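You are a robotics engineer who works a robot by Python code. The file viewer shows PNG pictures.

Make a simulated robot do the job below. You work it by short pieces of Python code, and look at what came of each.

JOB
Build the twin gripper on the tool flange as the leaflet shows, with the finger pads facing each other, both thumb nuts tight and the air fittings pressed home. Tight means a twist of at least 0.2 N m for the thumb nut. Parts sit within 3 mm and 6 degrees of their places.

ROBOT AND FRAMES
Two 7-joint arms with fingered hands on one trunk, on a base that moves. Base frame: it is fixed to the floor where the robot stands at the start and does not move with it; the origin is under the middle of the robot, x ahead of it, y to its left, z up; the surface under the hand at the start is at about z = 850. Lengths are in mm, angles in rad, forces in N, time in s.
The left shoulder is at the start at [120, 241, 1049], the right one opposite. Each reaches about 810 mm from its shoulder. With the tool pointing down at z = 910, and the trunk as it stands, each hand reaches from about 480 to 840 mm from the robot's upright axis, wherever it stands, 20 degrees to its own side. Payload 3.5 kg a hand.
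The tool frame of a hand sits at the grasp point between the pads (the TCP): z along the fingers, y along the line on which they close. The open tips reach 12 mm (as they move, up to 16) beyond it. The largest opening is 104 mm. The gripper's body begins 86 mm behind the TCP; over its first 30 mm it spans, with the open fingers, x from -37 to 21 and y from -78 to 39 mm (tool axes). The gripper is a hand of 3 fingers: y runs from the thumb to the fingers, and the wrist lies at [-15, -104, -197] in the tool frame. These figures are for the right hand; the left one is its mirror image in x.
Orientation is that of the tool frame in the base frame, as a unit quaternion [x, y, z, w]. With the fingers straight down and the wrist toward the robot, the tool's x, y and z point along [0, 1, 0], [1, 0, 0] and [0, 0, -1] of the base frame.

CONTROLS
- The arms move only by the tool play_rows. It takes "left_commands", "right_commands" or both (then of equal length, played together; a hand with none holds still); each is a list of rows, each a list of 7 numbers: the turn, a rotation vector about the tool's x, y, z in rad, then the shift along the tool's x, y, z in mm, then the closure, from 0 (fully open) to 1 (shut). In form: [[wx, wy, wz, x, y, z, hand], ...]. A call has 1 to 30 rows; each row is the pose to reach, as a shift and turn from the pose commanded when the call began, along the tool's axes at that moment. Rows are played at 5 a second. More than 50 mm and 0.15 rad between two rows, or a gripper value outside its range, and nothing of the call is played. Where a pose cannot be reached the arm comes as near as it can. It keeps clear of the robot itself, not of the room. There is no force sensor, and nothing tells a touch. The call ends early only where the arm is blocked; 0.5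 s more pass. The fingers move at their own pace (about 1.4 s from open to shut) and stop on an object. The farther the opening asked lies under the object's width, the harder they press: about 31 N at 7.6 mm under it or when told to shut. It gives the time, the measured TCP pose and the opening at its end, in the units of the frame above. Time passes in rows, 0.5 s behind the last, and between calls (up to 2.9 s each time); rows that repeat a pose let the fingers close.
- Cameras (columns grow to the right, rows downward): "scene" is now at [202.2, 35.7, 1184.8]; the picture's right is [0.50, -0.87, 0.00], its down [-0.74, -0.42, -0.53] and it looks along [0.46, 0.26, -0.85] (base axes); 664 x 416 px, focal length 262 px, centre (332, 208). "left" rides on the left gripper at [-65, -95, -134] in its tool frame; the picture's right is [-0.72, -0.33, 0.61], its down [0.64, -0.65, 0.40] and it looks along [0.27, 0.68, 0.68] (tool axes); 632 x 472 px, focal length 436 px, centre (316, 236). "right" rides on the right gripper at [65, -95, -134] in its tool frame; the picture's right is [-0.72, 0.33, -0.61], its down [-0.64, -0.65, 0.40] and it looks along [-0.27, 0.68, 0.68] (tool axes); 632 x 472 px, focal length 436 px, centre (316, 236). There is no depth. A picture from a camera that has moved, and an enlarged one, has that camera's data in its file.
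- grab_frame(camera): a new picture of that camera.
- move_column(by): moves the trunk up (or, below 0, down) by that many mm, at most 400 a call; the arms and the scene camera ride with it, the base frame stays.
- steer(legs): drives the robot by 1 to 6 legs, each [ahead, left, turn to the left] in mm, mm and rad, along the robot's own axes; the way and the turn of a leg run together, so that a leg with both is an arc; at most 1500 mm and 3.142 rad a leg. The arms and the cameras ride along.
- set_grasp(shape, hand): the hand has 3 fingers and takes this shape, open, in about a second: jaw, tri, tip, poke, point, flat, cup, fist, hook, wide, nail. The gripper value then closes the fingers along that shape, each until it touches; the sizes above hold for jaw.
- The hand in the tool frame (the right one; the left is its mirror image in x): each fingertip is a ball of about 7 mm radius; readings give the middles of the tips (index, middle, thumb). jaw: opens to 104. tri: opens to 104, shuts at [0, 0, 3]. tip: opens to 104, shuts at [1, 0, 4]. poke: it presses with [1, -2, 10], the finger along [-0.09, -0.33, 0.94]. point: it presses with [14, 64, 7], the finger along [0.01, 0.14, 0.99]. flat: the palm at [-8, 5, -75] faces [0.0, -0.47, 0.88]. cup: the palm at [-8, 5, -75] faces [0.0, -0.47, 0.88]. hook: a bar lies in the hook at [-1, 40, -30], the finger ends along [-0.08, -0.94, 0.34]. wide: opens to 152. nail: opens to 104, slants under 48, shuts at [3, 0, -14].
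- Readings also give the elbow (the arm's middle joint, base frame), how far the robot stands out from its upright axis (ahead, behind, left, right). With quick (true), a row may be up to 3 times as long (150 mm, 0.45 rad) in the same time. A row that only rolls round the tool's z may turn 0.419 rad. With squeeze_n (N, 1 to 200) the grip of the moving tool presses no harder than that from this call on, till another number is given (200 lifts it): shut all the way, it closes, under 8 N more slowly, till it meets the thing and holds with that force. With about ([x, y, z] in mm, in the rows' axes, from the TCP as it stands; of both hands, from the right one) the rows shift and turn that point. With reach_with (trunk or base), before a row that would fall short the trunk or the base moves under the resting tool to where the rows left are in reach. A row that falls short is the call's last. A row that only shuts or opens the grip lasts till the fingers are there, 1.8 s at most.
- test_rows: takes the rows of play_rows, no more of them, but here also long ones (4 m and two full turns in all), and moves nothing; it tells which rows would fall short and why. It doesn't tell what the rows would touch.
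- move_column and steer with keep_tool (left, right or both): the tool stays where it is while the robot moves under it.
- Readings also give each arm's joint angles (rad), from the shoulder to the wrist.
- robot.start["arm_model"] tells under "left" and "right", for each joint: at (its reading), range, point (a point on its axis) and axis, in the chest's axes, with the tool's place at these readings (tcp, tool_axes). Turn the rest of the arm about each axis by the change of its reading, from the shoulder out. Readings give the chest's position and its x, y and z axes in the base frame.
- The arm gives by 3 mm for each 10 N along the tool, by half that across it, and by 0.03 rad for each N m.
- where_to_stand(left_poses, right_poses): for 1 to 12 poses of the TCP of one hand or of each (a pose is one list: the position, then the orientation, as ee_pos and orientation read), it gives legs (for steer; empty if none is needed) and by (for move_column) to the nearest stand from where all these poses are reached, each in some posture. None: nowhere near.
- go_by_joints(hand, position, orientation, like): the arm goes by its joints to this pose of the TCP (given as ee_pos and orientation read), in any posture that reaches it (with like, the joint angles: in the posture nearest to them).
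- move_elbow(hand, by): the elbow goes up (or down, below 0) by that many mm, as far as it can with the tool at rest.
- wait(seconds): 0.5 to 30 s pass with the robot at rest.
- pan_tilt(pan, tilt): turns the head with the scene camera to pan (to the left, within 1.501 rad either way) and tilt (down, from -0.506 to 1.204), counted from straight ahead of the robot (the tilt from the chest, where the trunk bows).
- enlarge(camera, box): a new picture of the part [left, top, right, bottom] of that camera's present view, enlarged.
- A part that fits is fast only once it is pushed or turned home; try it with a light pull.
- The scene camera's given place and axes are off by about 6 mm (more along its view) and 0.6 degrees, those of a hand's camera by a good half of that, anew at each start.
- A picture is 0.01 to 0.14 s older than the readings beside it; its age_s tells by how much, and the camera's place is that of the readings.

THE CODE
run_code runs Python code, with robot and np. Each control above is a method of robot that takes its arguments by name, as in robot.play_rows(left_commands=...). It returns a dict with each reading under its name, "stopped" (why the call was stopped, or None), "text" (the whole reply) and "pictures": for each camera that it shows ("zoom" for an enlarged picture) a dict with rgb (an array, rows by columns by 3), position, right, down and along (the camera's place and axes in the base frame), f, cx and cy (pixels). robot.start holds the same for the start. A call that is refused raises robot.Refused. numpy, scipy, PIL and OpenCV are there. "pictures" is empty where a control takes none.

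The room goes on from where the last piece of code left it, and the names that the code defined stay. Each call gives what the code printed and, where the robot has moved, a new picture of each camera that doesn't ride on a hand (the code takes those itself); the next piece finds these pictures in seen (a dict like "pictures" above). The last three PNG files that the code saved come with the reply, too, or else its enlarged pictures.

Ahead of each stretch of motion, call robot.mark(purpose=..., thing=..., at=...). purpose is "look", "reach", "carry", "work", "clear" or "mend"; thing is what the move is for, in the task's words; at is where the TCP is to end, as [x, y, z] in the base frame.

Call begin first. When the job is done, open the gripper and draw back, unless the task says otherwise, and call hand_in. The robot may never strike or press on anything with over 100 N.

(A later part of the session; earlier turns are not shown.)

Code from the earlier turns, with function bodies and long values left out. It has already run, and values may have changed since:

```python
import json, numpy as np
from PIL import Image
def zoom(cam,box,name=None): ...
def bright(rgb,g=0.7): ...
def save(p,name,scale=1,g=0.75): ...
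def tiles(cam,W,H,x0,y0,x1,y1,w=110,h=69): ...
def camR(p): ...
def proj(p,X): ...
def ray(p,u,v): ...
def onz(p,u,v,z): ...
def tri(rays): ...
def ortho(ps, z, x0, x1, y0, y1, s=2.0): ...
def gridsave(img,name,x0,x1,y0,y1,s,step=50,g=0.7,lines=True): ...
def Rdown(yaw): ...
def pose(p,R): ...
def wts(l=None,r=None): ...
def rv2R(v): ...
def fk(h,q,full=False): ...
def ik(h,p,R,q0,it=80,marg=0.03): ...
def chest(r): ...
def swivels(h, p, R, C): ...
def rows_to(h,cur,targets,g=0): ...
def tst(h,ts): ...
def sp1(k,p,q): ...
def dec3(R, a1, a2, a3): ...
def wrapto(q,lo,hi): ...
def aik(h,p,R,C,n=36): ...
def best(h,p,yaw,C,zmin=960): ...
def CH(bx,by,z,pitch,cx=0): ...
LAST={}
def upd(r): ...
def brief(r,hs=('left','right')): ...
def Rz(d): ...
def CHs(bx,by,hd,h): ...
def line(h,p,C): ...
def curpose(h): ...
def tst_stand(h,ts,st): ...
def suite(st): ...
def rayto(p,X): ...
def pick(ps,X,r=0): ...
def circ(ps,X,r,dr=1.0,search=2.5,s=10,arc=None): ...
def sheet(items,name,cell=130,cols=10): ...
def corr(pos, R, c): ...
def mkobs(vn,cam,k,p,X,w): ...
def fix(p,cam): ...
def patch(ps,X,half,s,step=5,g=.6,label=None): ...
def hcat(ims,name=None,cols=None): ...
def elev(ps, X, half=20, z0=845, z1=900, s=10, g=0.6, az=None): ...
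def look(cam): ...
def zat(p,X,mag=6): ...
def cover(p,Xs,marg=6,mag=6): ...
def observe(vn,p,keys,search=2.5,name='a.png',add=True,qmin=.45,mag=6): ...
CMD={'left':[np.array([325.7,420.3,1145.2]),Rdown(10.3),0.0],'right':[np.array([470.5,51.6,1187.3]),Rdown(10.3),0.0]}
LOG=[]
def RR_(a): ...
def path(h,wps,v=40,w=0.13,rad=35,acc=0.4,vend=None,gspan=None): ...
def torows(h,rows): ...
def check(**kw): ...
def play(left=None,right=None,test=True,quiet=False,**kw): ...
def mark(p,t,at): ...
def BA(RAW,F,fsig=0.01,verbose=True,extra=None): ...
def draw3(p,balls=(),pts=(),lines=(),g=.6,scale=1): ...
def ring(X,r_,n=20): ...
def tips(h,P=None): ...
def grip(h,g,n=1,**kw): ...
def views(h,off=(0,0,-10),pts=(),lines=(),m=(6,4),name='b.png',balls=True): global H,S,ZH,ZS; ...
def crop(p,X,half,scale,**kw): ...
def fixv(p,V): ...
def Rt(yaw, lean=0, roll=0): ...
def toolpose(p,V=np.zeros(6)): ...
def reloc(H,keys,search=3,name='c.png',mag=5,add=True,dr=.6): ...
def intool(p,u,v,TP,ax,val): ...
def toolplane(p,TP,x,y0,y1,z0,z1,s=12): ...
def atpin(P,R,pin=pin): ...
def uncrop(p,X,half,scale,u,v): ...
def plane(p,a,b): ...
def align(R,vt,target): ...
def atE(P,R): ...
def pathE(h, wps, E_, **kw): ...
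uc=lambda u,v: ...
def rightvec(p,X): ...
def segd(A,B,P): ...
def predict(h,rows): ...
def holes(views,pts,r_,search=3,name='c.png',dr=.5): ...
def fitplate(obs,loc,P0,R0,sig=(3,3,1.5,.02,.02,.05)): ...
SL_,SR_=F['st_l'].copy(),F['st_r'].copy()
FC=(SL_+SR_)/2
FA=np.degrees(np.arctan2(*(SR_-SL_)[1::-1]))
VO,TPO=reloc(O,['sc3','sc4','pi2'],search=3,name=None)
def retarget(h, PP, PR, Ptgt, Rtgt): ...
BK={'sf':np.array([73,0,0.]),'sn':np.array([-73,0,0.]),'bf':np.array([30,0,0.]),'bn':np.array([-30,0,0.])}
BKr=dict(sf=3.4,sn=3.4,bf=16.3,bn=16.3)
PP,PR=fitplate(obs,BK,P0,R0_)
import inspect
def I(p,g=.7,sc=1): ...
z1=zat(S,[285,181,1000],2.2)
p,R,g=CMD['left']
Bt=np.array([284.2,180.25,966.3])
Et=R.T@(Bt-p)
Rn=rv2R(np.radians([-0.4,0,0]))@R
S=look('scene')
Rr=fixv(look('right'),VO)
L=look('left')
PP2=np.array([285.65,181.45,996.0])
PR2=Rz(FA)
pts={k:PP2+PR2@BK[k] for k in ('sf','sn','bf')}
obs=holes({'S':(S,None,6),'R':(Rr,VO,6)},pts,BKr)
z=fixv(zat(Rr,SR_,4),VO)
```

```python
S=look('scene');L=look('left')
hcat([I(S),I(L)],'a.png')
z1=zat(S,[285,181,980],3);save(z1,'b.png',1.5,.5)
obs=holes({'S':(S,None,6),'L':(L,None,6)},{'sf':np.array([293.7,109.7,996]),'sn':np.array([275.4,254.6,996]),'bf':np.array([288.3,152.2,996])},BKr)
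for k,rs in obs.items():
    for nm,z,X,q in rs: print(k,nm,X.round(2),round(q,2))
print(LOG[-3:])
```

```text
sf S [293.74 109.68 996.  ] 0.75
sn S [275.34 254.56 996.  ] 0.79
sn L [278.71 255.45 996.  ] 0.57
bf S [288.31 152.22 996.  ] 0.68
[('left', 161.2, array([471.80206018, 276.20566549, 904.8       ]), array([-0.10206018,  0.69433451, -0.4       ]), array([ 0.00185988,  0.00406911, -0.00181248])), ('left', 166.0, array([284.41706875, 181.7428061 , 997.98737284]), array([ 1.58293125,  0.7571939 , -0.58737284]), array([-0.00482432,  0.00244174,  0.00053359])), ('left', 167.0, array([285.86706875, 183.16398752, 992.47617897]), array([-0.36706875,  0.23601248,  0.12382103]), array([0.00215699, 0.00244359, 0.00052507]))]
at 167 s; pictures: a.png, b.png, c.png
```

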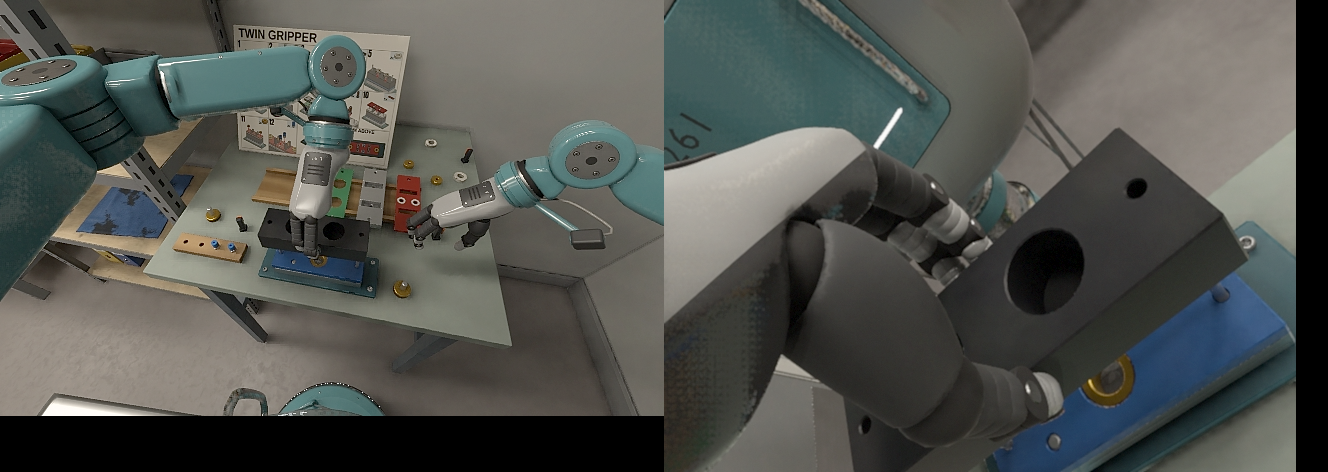

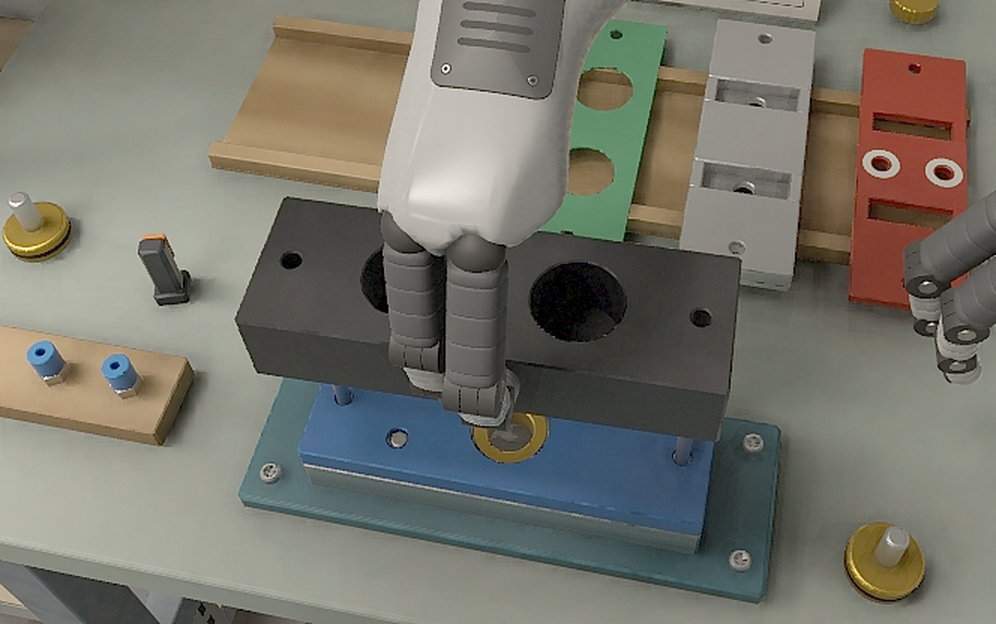

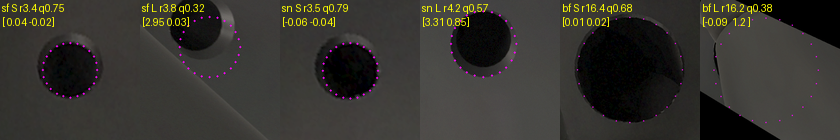

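```python
def plate2(z,seed,r_=3.4,S=None,name='c.png',search=3):
    S=S or look('scene')
    o=holes({'S':(S,None,6)},{'L':np.r_[seed[0][:2],z],'R':np.r_[seed[1][:2],z]},r_,search=search,name=name)
    a,b=o['L'][0][2],o['R'][0][2];c=(a+b)/2;ang=np.degrees(np.arctan2(*(b-a)[1::-1]))
    print('L',a.round(2),'R',b.round(2),'dist',np.linalg.norm(a-b).round(2),'centre-FC',(c-FC)[:2].round(2),'ang-FA',round(ang-FA,2),'errL',(a-SL_)[:2].round(2),'errR',(b-SR_)[:2].round(2))
    return c,ang
c,ang=plate2(996,[[275.4,254.6],[293.7,109.7]])
p,R,g=CMD['left']
play(left=pathE('left',[(np.r_[FC[:2],c[2]],Rz(FA-ang)@R)],R.T@(c-p),v=4,w=.02))
c,ang=plate2(996,[SL_,SR_])
```

```text
L [275.34 254.55 996.  ] R [293.74 109.66 996.  ] dist 146.05 centre-FC [-1.14  0.65] ang-FA 1.43 errL [-2.96  0.45] errR [0.67 0.85]
t=167.8 n=3 left cmd [287.  182.5 992.5] err [-0.9  1.3 -1.1] rot [1. 4. 4.] gap 43.3 tips [[-6.1, 30.8, 3.9], [11.6, 31.6, 3.8], [-0.2, -33.4, 2.4]] elbow [233.8, 410.1, 1184.7] q [1.651, 0.279, -1.546, 1.532, 2.136, -1.812, -1.908]
{"left joints allow a turn about the tool's z of": [1.396, -4.363]}
L [277.82 253.4  996.  ] R [293.37 108.2  996.  ] dist 146.03 centre-FC [-0.09 -0.65] ang-FA 0.31 errL [-0.48 -0.7 ] errR [ 0.3  -0.61]
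at 168 s; pictures: scene, c.png
```

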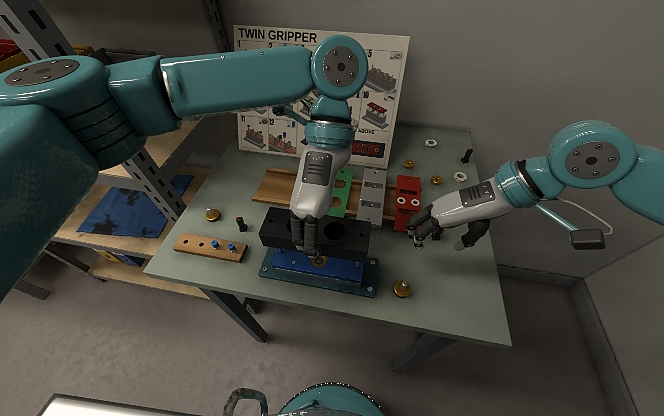

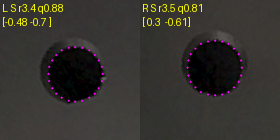

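```python
p,R,g=CMD['left']
R2=Rz(-0.2)@R
play(left=path('left',[(p+[0,.4,-3],R2),(p+[0,.4,-16],R2)],v=3,rad=1))
S=look('scene');L=look('left')
c,ang=plate2(980,[SL_,SR_],S=S)
hcat([I(zat(S,[285,181,960],3),.5),I(L)],'a.png')
```

```text
t=169.7 n=8 left cmd [287.  182.9 976.5] err [0.9 1.9 0.5] rot [-1.  2. -1.] gap 43.3 tips [[-6.1, 30.8, 3.9], [11.6, 31.6, 3.8], [-0.4, -32.7, 3.3]] elbow [234.2, 409.9, 1180.7] q [1.63, 0.278, -1.573, 1.524, 2.112, -1.792, -1.936]
{"left joints allow a turn about the tool's z of": [1.396, -4.363]}
L [279.51 254.28 980.  ] R [291.13 108.41 980.  ] dist 146.33 centre-FC [-0.36 -0.11] ang-FA -1.25 errL [1.21 0.18] errR [-1.94 -0.4 ]
at 170 s; pictures: scene, c.png, a.png
```

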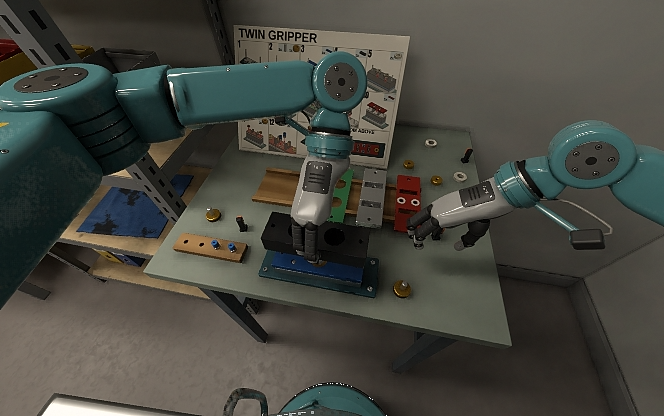

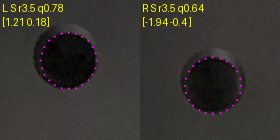

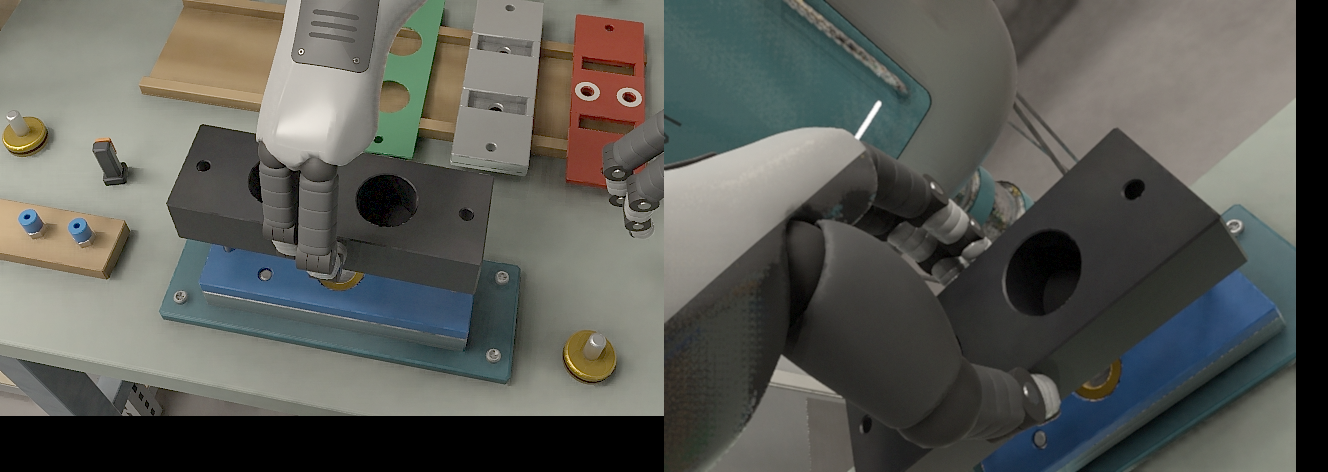

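```python
Rr=fixv(look('right'),VO)
z=fixv(zat(Rr,SR_+[0,0,5],2.2),VO)
def boxlines(P,R,l=85,w=25,h=36):
    c=[P+R@np.array([sx*l,sy*w,-sz*h]) for sx in(-1,1) for sy in(-1,1) for sz in(0,1)]
    return [(c[i],c[j]) for i in range(8) for j in range(i) if bin(i^j).count('1')==1]
Pn=np.r_[FC[:2],980.]
a=draw3(z,lines=boxlines(Pn,Rz(FA),85,28,36),pts=ring(np.r_[SR_[:2],980],3.4)+ring(np.r_[SR_[:2],944],3)+ring(np.r_[SR_[:2],930],3),g=.5,scale=1.5)
zs=zat(S,[285,181,960],4.3)
b=draw3(zs,lines=boxlines(Pn,Rz(FA),85,28,36),pts=ring(np.r_[SR_[:2],980],3.4)+ring(np.r_[SL_[:2],980],3.4),g=.5,scale=1.5)
a.save('a.png');b.save('b.png')
print(S['position'],Rr['position'])
```

```text
[  76.13612054   87.17491207 1340.09618032] [ 304.18298025 -123.72382265 1079.1441541 ]
at 170 s; pictures: a.png, b.png
```

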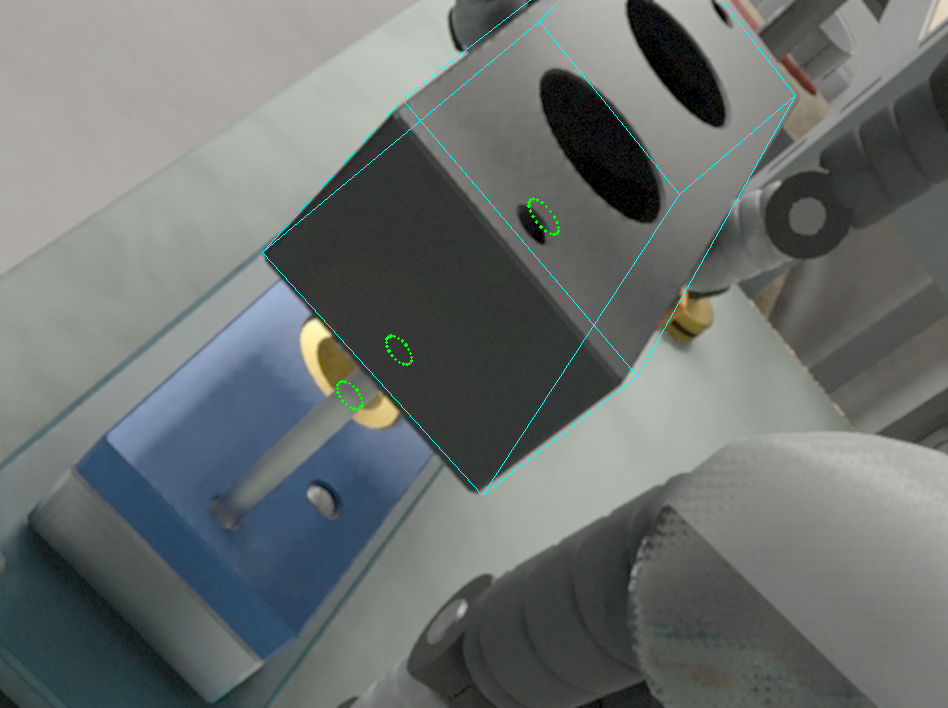

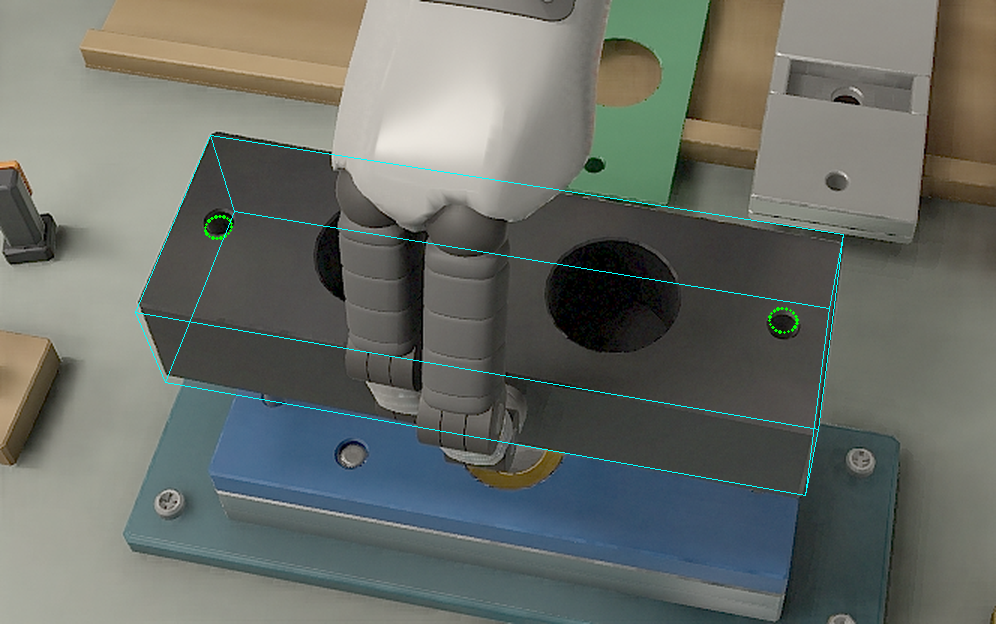

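```python
p,R,g=CMD['left']
Bt=np.r_[FC[:2],952.];Et=R.T@(Bt-p)
Rn=rv2R(np.radians([-0.8,0,0]))@R
play(left=pathE('left',[(Bt+[-.3,0,-6],Rn),(Bt+[-.4,-.3,-42],Rn)],Et,v=7,rad=1))
S=look('scene');L=look('left');Rr=fixv(look('right'),VO)
c,ang=plate2(937.2,[SL_,SR_],S=S)
Pn=np.r_[FC[:2],937.2]
z=fixv(zat(Rr,SR_+[0,0,-40],2.2),VO)
a=draw3(z,lines=boxlines(Pn,Rz(FA),85,28,36),pts=ring(np.r_[SR_[:2],Pn[2]],3.4),g=.5,scale=1)
hcat([a,I(zat(S,[285,181,930],3.5),.5),I(L)],'a.png')
```

```text
t=171.8 n=9 left cmd [286.6 182.9 934.5] err [ 0.7 -0.9 -0.6] rot [-1. -1. -1.] gap 43.3 tips [[-6.1, 30.8, 3.9], [11.6, 31.6, 3.8], [-0.4, -32.7, 3.3]] elbow [230.1, 411.6, 1160.3] q [1.567, 0.279, -1.614, 1.511, 2.047, -1.733, -1.988]
{"left joints allow a turn about the tool's z of": [1.396, -4.363]}
L [279.22 254.93 937.2 ] R [292.19 108.4  937.2 ] dist 147.1 centre-FC [0.03 0.21] ang-FA -0.74 errL [0.92 0.83] errR [-0.87 -0.41]
at 172 s; pictures: scene, c.png, a.png
```

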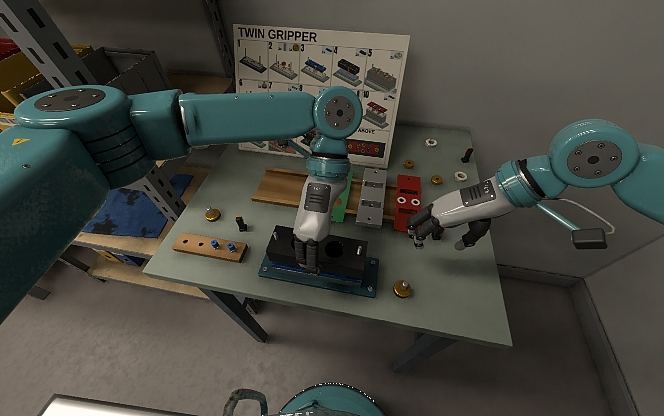

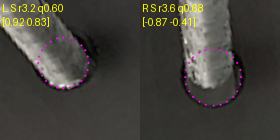

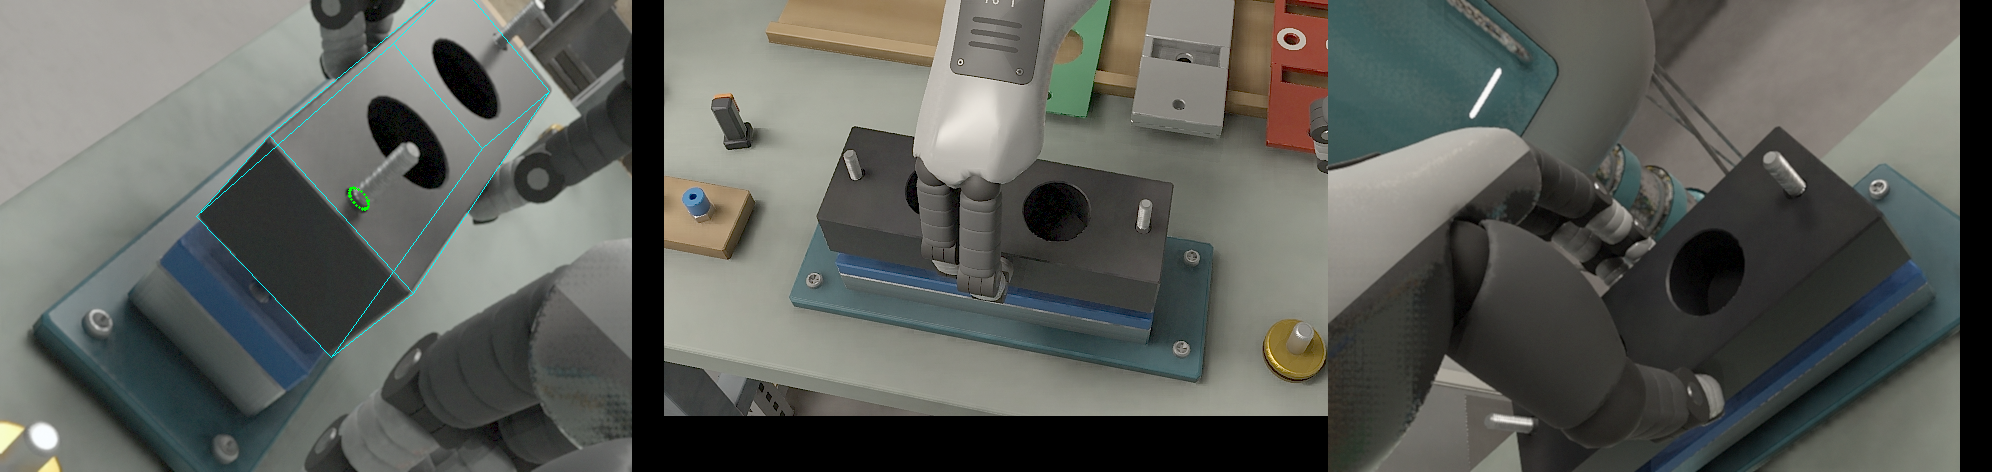

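```python
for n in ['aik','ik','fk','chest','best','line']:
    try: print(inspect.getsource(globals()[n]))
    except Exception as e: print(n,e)
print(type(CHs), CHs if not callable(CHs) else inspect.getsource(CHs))
print({k:v for k,v in LAST.items()})
S=look('scene')
z=fix(zoom('scene',[225,20,420,142]),'scene');save(z,'a.png',2,.9)
```

```text
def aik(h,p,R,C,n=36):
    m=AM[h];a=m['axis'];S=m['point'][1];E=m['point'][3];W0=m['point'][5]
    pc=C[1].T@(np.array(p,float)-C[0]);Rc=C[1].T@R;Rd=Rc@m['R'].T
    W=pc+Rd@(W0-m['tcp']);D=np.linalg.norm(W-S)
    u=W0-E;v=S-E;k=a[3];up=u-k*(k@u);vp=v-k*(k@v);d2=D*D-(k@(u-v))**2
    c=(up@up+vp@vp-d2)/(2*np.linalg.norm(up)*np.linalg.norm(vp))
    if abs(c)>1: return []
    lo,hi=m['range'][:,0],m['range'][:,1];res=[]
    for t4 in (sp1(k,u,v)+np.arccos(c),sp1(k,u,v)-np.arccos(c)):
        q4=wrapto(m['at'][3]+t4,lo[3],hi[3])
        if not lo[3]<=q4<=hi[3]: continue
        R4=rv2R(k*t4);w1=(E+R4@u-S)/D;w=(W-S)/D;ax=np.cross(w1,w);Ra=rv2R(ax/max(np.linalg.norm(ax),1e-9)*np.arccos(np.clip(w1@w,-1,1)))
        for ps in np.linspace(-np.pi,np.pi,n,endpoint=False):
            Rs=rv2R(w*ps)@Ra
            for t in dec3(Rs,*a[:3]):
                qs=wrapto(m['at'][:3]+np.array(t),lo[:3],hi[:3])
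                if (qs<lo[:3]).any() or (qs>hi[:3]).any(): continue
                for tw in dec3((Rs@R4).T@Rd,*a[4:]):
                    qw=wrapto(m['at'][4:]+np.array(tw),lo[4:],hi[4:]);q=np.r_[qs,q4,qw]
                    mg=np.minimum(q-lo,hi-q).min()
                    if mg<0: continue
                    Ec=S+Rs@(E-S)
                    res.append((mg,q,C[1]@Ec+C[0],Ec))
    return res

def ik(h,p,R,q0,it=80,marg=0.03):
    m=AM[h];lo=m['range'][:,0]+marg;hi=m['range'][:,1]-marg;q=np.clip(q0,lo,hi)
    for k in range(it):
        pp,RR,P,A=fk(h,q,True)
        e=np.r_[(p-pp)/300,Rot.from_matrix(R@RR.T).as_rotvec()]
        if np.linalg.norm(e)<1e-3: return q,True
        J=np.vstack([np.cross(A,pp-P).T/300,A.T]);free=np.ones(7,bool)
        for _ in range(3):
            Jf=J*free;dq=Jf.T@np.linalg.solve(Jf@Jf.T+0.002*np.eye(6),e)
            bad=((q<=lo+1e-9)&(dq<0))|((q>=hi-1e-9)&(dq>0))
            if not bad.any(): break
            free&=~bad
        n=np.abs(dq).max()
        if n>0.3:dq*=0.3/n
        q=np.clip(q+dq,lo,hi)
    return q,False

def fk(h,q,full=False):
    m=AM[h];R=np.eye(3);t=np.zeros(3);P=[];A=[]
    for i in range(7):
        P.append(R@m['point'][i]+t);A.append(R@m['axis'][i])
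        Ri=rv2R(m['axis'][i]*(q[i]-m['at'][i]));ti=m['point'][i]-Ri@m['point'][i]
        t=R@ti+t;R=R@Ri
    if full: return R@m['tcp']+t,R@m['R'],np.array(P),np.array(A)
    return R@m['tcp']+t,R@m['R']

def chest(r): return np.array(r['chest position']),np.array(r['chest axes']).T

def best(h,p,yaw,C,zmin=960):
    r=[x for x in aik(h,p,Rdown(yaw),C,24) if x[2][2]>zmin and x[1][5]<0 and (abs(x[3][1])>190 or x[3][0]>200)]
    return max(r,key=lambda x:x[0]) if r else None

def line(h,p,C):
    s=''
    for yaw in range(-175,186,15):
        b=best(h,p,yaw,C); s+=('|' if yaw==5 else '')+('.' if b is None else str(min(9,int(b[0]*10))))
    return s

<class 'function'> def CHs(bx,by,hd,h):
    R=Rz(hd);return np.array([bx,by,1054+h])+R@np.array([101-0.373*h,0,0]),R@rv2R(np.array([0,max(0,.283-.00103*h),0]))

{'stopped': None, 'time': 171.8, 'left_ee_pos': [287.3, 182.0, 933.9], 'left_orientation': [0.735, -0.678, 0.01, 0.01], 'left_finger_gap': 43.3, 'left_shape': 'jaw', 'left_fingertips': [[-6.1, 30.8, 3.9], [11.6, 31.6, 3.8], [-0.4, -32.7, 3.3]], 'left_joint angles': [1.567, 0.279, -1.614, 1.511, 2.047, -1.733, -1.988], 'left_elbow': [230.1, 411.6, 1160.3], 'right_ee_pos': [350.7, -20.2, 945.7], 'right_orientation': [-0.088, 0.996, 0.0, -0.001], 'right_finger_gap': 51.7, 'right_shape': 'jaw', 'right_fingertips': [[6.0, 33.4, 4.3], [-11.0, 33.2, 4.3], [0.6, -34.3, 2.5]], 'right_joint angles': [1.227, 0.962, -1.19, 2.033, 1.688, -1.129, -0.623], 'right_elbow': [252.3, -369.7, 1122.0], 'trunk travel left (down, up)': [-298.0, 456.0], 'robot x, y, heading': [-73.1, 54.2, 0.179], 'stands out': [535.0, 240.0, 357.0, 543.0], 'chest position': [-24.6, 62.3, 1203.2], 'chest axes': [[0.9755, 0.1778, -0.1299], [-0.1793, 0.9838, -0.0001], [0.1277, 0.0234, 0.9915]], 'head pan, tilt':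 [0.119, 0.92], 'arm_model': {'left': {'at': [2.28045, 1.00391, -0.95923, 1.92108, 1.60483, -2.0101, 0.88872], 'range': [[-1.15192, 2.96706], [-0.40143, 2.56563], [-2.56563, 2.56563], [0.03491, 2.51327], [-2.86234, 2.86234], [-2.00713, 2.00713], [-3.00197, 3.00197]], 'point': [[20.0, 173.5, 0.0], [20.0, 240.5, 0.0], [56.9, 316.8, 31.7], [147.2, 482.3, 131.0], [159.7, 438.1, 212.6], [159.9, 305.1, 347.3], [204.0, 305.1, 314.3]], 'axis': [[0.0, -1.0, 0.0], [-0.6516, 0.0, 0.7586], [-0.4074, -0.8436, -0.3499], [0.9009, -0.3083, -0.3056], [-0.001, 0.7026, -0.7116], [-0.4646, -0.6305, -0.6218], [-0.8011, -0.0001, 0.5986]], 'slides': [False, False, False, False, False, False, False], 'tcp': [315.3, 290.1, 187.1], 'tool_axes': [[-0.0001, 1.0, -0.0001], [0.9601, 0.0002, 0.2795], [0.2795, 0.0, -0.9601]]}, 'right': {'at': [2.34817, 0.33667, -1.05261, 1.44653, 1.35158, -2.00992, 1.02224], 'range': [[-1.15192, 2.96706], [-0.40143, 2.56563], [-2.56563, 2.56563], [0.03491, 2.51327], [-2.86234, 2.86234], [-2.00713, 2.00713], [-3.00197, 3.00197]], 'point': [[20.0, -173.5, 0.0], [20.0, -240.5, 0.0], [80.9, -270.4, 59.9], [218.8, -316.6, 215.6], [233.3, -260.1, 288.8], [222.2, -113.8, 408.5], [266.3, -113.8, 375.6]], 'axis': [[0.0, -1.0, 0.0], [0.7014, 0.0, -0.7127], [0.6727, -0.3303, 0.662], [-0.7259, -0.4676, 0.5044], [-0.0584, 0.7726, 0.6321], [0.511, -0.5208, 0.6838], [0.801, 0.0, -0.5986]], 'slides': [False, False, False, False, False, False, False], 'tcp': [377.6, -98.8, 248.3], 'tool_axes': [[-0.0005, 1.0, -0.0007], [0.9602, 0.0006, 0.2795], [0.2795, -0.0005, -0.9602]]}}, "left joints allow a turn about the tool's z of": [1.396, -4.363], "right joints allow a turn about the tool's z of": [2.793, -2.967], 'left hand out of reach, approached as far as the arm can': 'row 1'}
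at 172 s; pictures: a.png
```

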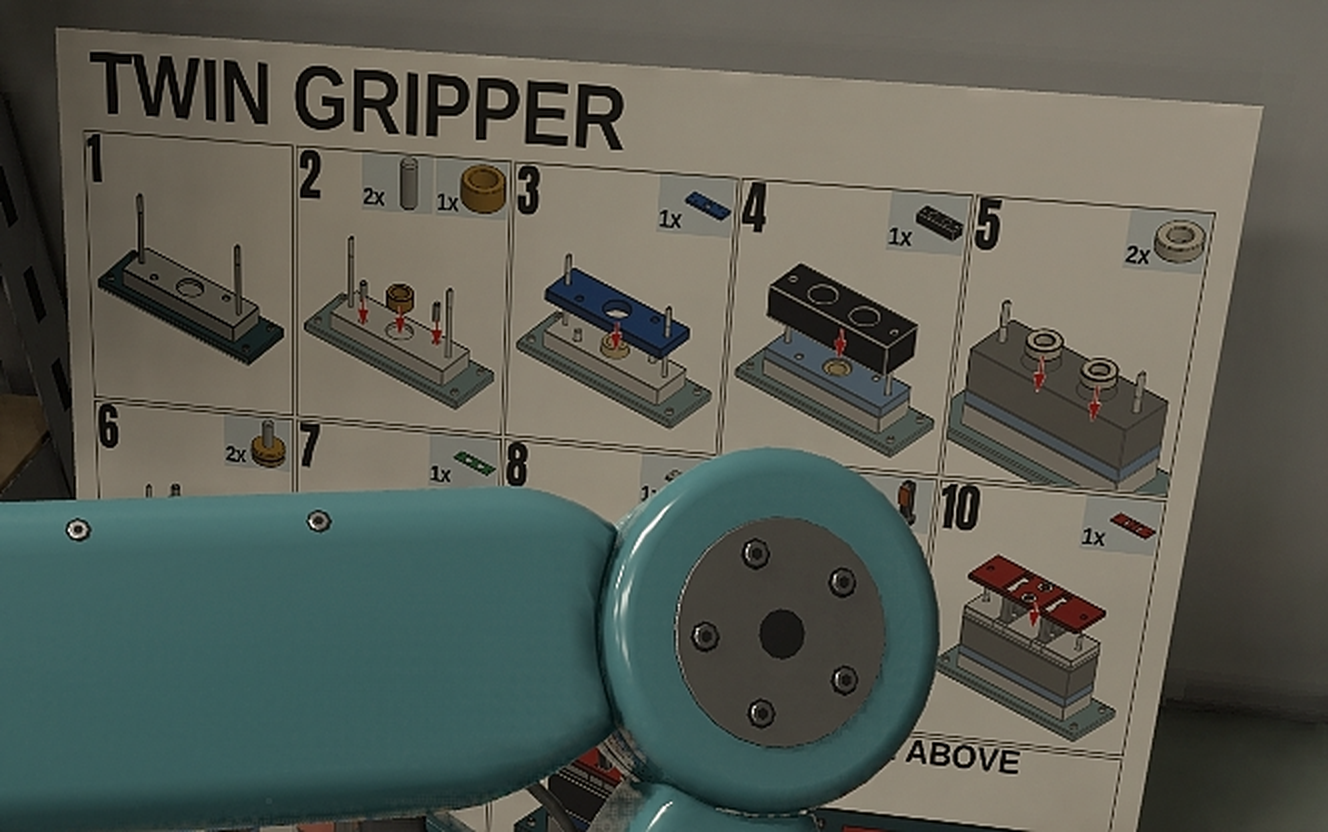

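```python
ua=np.array([np.cos(np.radians(FA)),np.sin(np.radians(FA)),0]);un=np.array([-ua[1],ua[0],0])
BR=np.r_[FC[:2],926]+30*ua;BLf=np.r_[FC[:2],926]-30*ua
print(BR,BLf)
T={'ring1':[626.8,-84.6,850],'ring2':[744.8,-3.6,850],'fD':[702,-100,885],'fC':[565,-110,885],'nut1':[631.6,47.7,858],'pi2':[288,18.7,880],'BR':BR+[0,0,5],'BL':BLf+[0,0,5],'BLhi':BLf+[0,0,60]}
print(' '*8+''.join(('|' if y==5 else '')+(str(abs(y))[0] if False else ' ') for y in range(-175,186,15)),'yaw -175..185 step 15')
for st in [(-73,54,10.3,150),(-73,54,10.3,50),(-73,54,10.3,-50),(-73,54,10.3,-130),(-60,40,20,0),(-60,20,15,50)]:
    C=CHs(*st);print(st,C[0].round(0))
    for k,p in T.items(): print('  %-6s'%k,line('right',np.array(p,float),C))
print(chest(LAST),CHs(-73,54,10.3,150))
```

```text
[288.71536176 151.60739709 926.        ] [282.64924351 211.29996119 926.        ]
                    |              yaw -175..185 step 15
(-73, 54, 10.3, 150) [ -29.   62. 1204.]
  ring1  ........5789|9997.........
  ring2  ............|.............
  fD     ...........3|3............
  fC     .....3344668|9999985......
  nut1   ..........35|6664.........
  pi2    54443210.021|0000123456765
  BR     432110..0122|3333345677644
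  BL     10.......011|2344556655421
  BLhi   10.......001|2344456655431
(-73, 54, 10.3, 50) [   8.   69. 1104.]
  ring1  ......335567|899997.......
  ring2  ............|.............
  fD     ........4678|9974.........
  fC     ...112233456|667898643....
  nut1   ........3467|888885.......
  pi2    54444210..0.|......0123455
  BR     4322110.0123|3211223457644
  BL     210......001|2333345665432
  BLhi   210......011|2344445665432
(-73, 54, 10.3, -50) [  45.   75. 1004.]
  ring1  ....11223446|78899753.....
  ring2  ..........56|775..........
  fD     .......33557|88885........
  fC     ..0001223435|55678754310..
  nut1   .......23456|7789876......
  pi2    33332210000.|.......012343
  BR     32100......2|2221223456543
  BL     210.........|0343344565432
  BLhi   21..........|0334456654432
(-73, 54, 10.3, -130) [ 74.  81. 924.]
  ring1  .....1122335|556666430....
  ring2  .........466|7775.........
  fD     .......23445|66665........
  fC     ....00111123|4545554320...
  nut1   ......013344|55677653.....
  pi2    2111100..000|......0123222
  BR     11........00|1223334565431
  BL     2...........|.223455554432
  BLhi   ............|.11344554432.
(-60, 40, 20, 0) [  35.   75. 1054.]
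  ring1  ...212223356|6678986431...
  ring2  ........3667|99973........
  fD     ......233557|899975.......
  fC     121001123343|3445776442211
  nut1   .....0133446|778998753....
  pi2    333333210...|........01223
  BR     43222110..23|2100001234554
  BL     4321100..001|2322223456654
  BLhi   3210......01|2333233457543
(-60, 20, 15, 50) [  20.   41. 1104.]
  ring1  .....2334467|78999864.....
  ring2  ...........5|653..........
  fD     .......35668|99985........
  fC     001012233355|5567887542100
  nut1   ........4557|7999985......
  pi2    544443210.0.|......0123445
  BR     4322110.0122|3221123456654
  BL     210......001|1233345665432
  BLhi   210......001|2344445665432
(array([ -24.6,   62.3, 1203.2]), array([[ 9.755e-01, -1.793e-01,  1.277e-01],
       [ 1.778e-01,  9.838e-01,  2.340e-02],
       [-1.299e-01, -1.000e-04,  9.915e-01]])) (array([ -28.67597904,   62.05503979, 1204.        ]), array([[ 0.97577313, -0.17880222,  0.12608158],
       [ 0.17732803,  0.98388504,  0.02291291],
       [-0.12814665,  0.        ,  0.99175523]]))
at 172 s; pictures: none, as the robot has not moved
```

```python
TL={'pi1':[337,457,880],'green':[480,201,862],'grey':[488,118,868],'red':[496,34,864],'fA':[322,372,888],'ft1':[264,397,878],'ft2':[267,361,878],'FC930':np.r_[FC[:2],930],'FC1000':np.r_[FC[:2],1000],'BL':BLf+[0,0,20]}
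for st in [(-73,54,10.3,150),(-73,54,10.3,50),(-73,54,10.3,0),(-73,54,10.3,-50)]:
    C=CHs(*st);print(st,C[0].round(0))
    for k,p in TL.items(): print('  %-6s'%k,line('left',np.array(p,float),C))
for h in (50,20,0,-20,-40):
    C=CHs(-73,54,10.3,h);print(h,line('right',np.array(T['ring2'],float),C))
    for yaw,lean in((40,15),(60,20),(60,30),(-30,-20)):
        r=[x for x in aik('right',T['ring2'],Rt(yaw,lean),C,24) if x[2][2]>960 and x[1][5]<0]
        r2=[x for x in aik('right',T['ring2'],Rt(yaw,-lean),C,24) if x[2][2]>960 and x[1][5]<0]
        print('    ',yaw,lean,round(max([x[0] for x in r],default=-1),2),round(max([x[0] for x in r2],default=-1),2))
```

```text
(-73, 54, 10.3, 150) [ -29.   62. 1204.]
  pi1    133455788765|4444443210.01
  green  .....2678888|765432.......
  grey   ......356665|54310........
  red    .......23332|20...........
  fA     334567876433|22233210.0123
  ft1    344567654321|1001220..1233
  ft2    345677654221|000121..01333
  FC930  556675432111|1122100013345
  FC1000 344665432100|0123210012333
  BL     546665432100|0112100012345
(-73, 54, 10.3, 50) [   8.   69. 1104.]
  pi1    122345676542|211122210.011
  green  ...357889877|665432210....
  grey   ....34667766|543210.......
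  red    .....1344443|210..........
  fA     223556643210|00001210.0122
  ft1    33454543210.|.....00.01223
  ft2    3444543210..|.....0..12333
  FC930  4456542100..|.0121.0023334
  FC1000 234454321000|0123220002222
  BL     334543210...|..0120.012323
(-73, 54, 10.3, 0) [  26.   72. 1054.]
  pi1    122335565432|110112210.011
  green  ..1356798766|664432210....
  grey   ...245677776|543210.......
  red    .....2344443|210..........
  fA     223446543210|...01210.0122
  ft1    2344443210..|......0.01222
  ft2    333443321...|.....00.12233
  FC930  244543210...|.012110013232
  FC1000 123454321100|1121111.01111
  BL     234443210...|.001210012222
(-73, 54, 10.3, -50) [  45.   75. 1004.]
  pi1    112234465432|100012210..11
  green  .01355787655|5644322100...
  grey   ...345677776|543210.......
  red    ....13445443|321..........
  fA     123344432100|...01110.0111
  ft1    2233443210..|......0.01112
  ft2    233443210...|......0.01222
  FC930  2235432100..|0012100011112
  FC1000 112345432111|111100..00001
  BL     2234432100..|0011010001112
50 ............|.............
     40 15 -1 -1
     60 20 -1 -1
     60 30 0.67 -1
     -30 -20 0.65 -1
20 ...........2|43...........
     40 15 0.52 -1
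     60 20 0.51 -1
     60 30 0.79 -1
     -30 -20 0.73 -1
0 ...........5|55...........
     40 15 0.65 -1
     60 20 0.65 -1
     60 30 0.83 -1
     -30 -20 0.77 -1
-20 ..........36|663..........
     40 15 0.74 -1
     60 20 0.74 -1
     60 30 0.86 -1
     -30 -20 0.8 -1
-40 ..........56|775..........
     40 15 0.78 -1
     60 20 0.81 -1
     60 30 0.89 -1
     -30 -20 0.83 -1
at 172 s; pictures: none, as the robot has not moved
```

```python
p,R,g=CMD['left']
Bt=np.r_[FC[:2],915.];Et=R.T@(Bt-p)
Rn=rv2R(np.radians([-0.3,0,0]))@R
play(left=pathE('left',[(Bt+[0,0,-12.3],Rn)],Et,v=5,rad=1,vend=1))
mark('clear','black body',CMD['left'][0]+[0,0,90])
grip('left',0.3,1)
S=look('scene');Rr=fixv(look('right'),VO)
Pn=np.r_[FC[:2],926]
z=fixv(zat(Rr,SR_+[0,0,-50],2.5),VO)
a=draw3(z,lines=boxlines(Pn,Rz(FA),85,28,36),pts=ring(np.r_[SR_[:2],Pn[2]],3.4),g=.5,scale=1.2)
b=draw3(zat(S,[285,181,915],4),lines=boxlines(Pn,Rz(FA),85,28,36),g=.5,scale=1.3)
hcat([a,b],'a.png')
```

```text
t=173.3 n=6 left cmd [286.6 183.  922.1] err [0.2 0.3 1.1] rot [ 5. -1.  2.] gap 43.2 tips [[-6.9, 30.1, 4.0], [11.6, 31.6, 3.8], [-0.4, -32.7, 3.3]] elbow [230.6, 409.7, 1151.9] q [1.545, 0.278, -1.623, 1.501, 2.025, -1.719, -1.998]
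{"left joints allow a turn about the tool's z of": [1.396, -4.363]}
t=174.7 n=1 left cmd [286.6 183.  922.1] err [0.2 0.1 1.1] rot [ 2. -1.  2.] gap 73.0 tips [[-7.2, 43.6, 4.0], [11.5, 43.0, 4.3], [0.1, -45.4, 3.5]] elbow [230.6, 409.7, 1151.9] q [1.545, 0.278, -1.621, 1.501, 2.025, -1.719, -1.998]
{"left joints allow a turn about the tool's z of": [1.396, -4.363]}
at 175 s; pictures: scene, a.png
```

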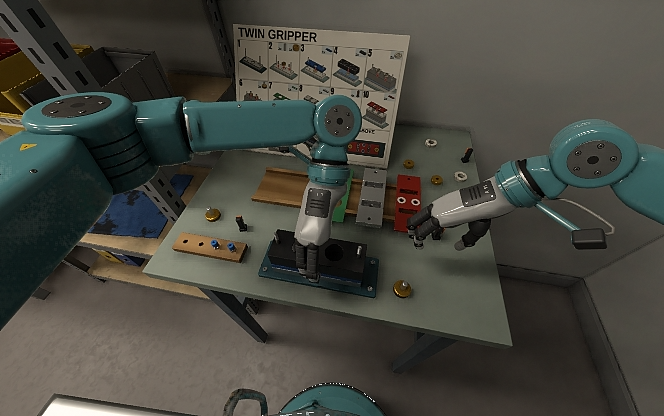

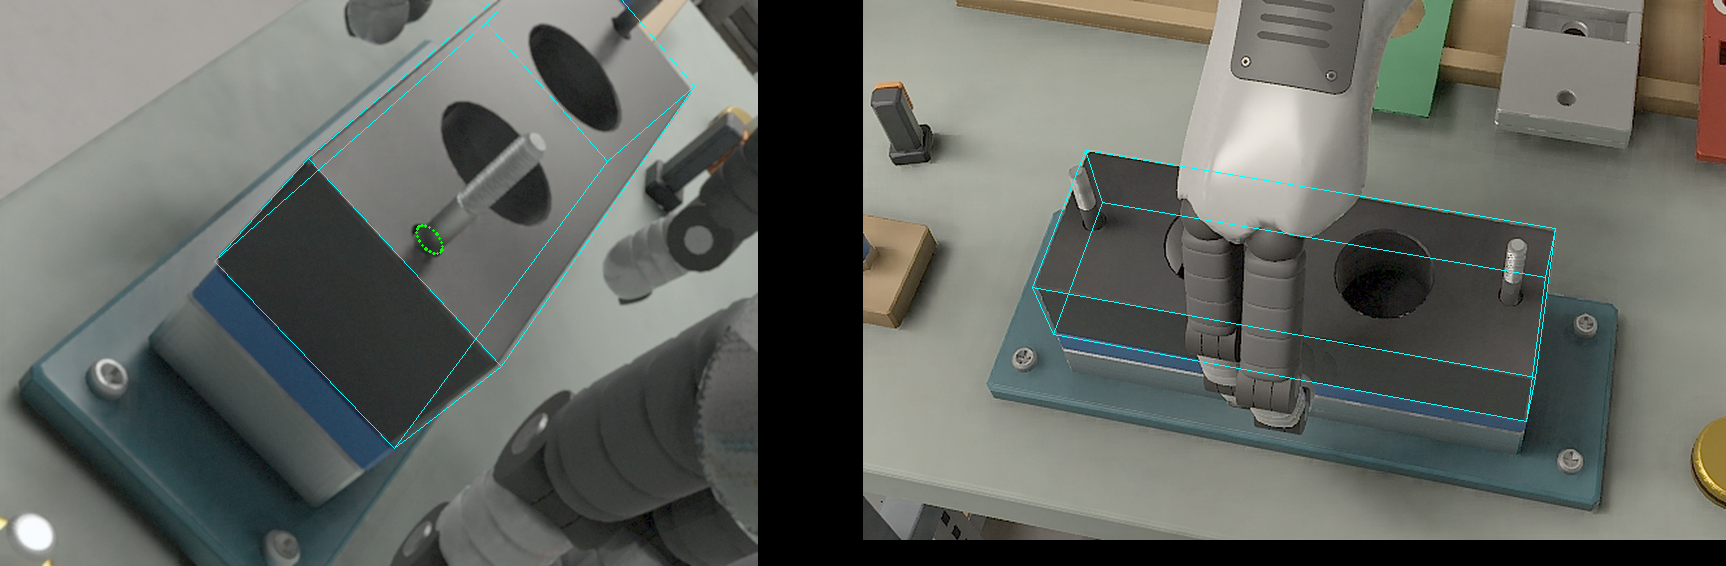

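```python
p,R,g=CMD['left']
rl=path('left',[(p+[0,0,62],None),(p+[0,30,85],None),([295,355,1000],-115)],v=40,rad=25)
rr=path('right',[([430,-50,965],92),([612,-85,950],72)],v=40)
predict('left',rl);predict('right',rr);print(len(rl),len(rr),check(left=rl,right=rr))
print(np.array([r[0] for r in rl]).round(0))
```

```text
min clear post/leaflet/stud, elbow z [  47.  220.   69. 1160.] end q [ 1.66  0.97 -1.52  1.71  2.19 -1.51 -1.47] elbow [ 101.  566. 1193.]
min clear post/leaflet/stud, elbow z [ 579.  176.  159. 1124.] end q [ 1.45  0.55 -1.14  0.77  1.74 -1.23 -0.99] elbow [ 323. -258. 1144.]
13 9 ['every row is in reach', 'every row is in reach']
[[ 287.  183.  938.]
 [ 287.  184.  969.]
 [ 287.  200.  997.]
 [ 287.  218. 1005.]
 [ 288.  240. 1006.]
 [ 289.  257. 1005.]
 [ 290.  274. 1004.]
 [ 291.  291. 1003.]
 [ 292.  308. 1002.]
 [ 293.  325. 1002.]
 [ 294.  340. 1001.]
 [ 295.  350. 1000.]
 [ 295.  355. 1000.]]
at 175 s; pictures: scene
```

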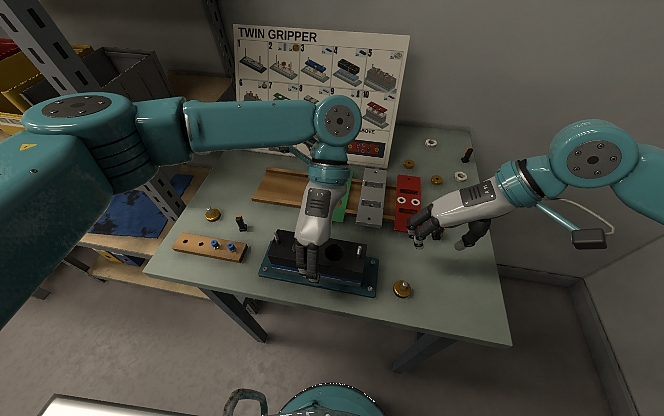

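```python
mark('reach','white ring',[627,-85,855])
play(left=rl,right=rr)
S=look('scene')
o=holes({'S':(S,None,6)},{'BR':BR,'BL':BLf},16.3,search=2)
for k in o: print(k,o[k][0][2].round(2),o[k][0][3])
z=zat(S,np.r_[FC[:2],926],6)
pts=[]
for c_ in (BR,BLf):
    for dz in (0,20,24,28): pts+=ring(c_-[0,0,dz],16.25,40)
hcat([draw3(z,g=.4,scale=1.4),draw3(z,pts=pts,g=.4,scale=1.4)],'a.png')
Rr=look('right');L=look('left');hcat([I(L),I(Rr)],'b.png')
```

```text
t=177.7 n=13 left cmd [ 295.  355. 1000.] err [-1.2  0.7 -0.6] rot [-2. -2.  3.] gap 74.2 tips [[-7.2, 43.6, 4.0], [11.5, 43.0, 4.3], [-0.5, -44.0, 2.7]] elbow [99.3, 566.8, 1193.9] q [1.637, 0.969, -1.503, 1.703, 2.18, -1.515, -1.468]
t=177.7 n=13 right cmd [612. -85. 950.] err [0.2 1.1 0.7] rot [ 2. -2. -1.] gap 51.7 tips [[6.0, 33.4, 4.3], [-11.0, 33.2, 4.3], [0.6, -34.3, 2.5]] elbow [323.0, -253.7, 1143.1] q [1.431, 0.538, -1.089, 0.756, 1.696, -1.25, -0.998]
{"left joints allow a turn about the tool's z of": [1.92, -3.84], "right joints allow a turn about the tool's z of": [2.618, -0.175]}
BR [287.72 151.16 926.  ] 0.5694444444444444
BL [282.1  210.77 926.  ] 0.625
at 178 s; pictures: scene, c.png, a.png, b.png
```

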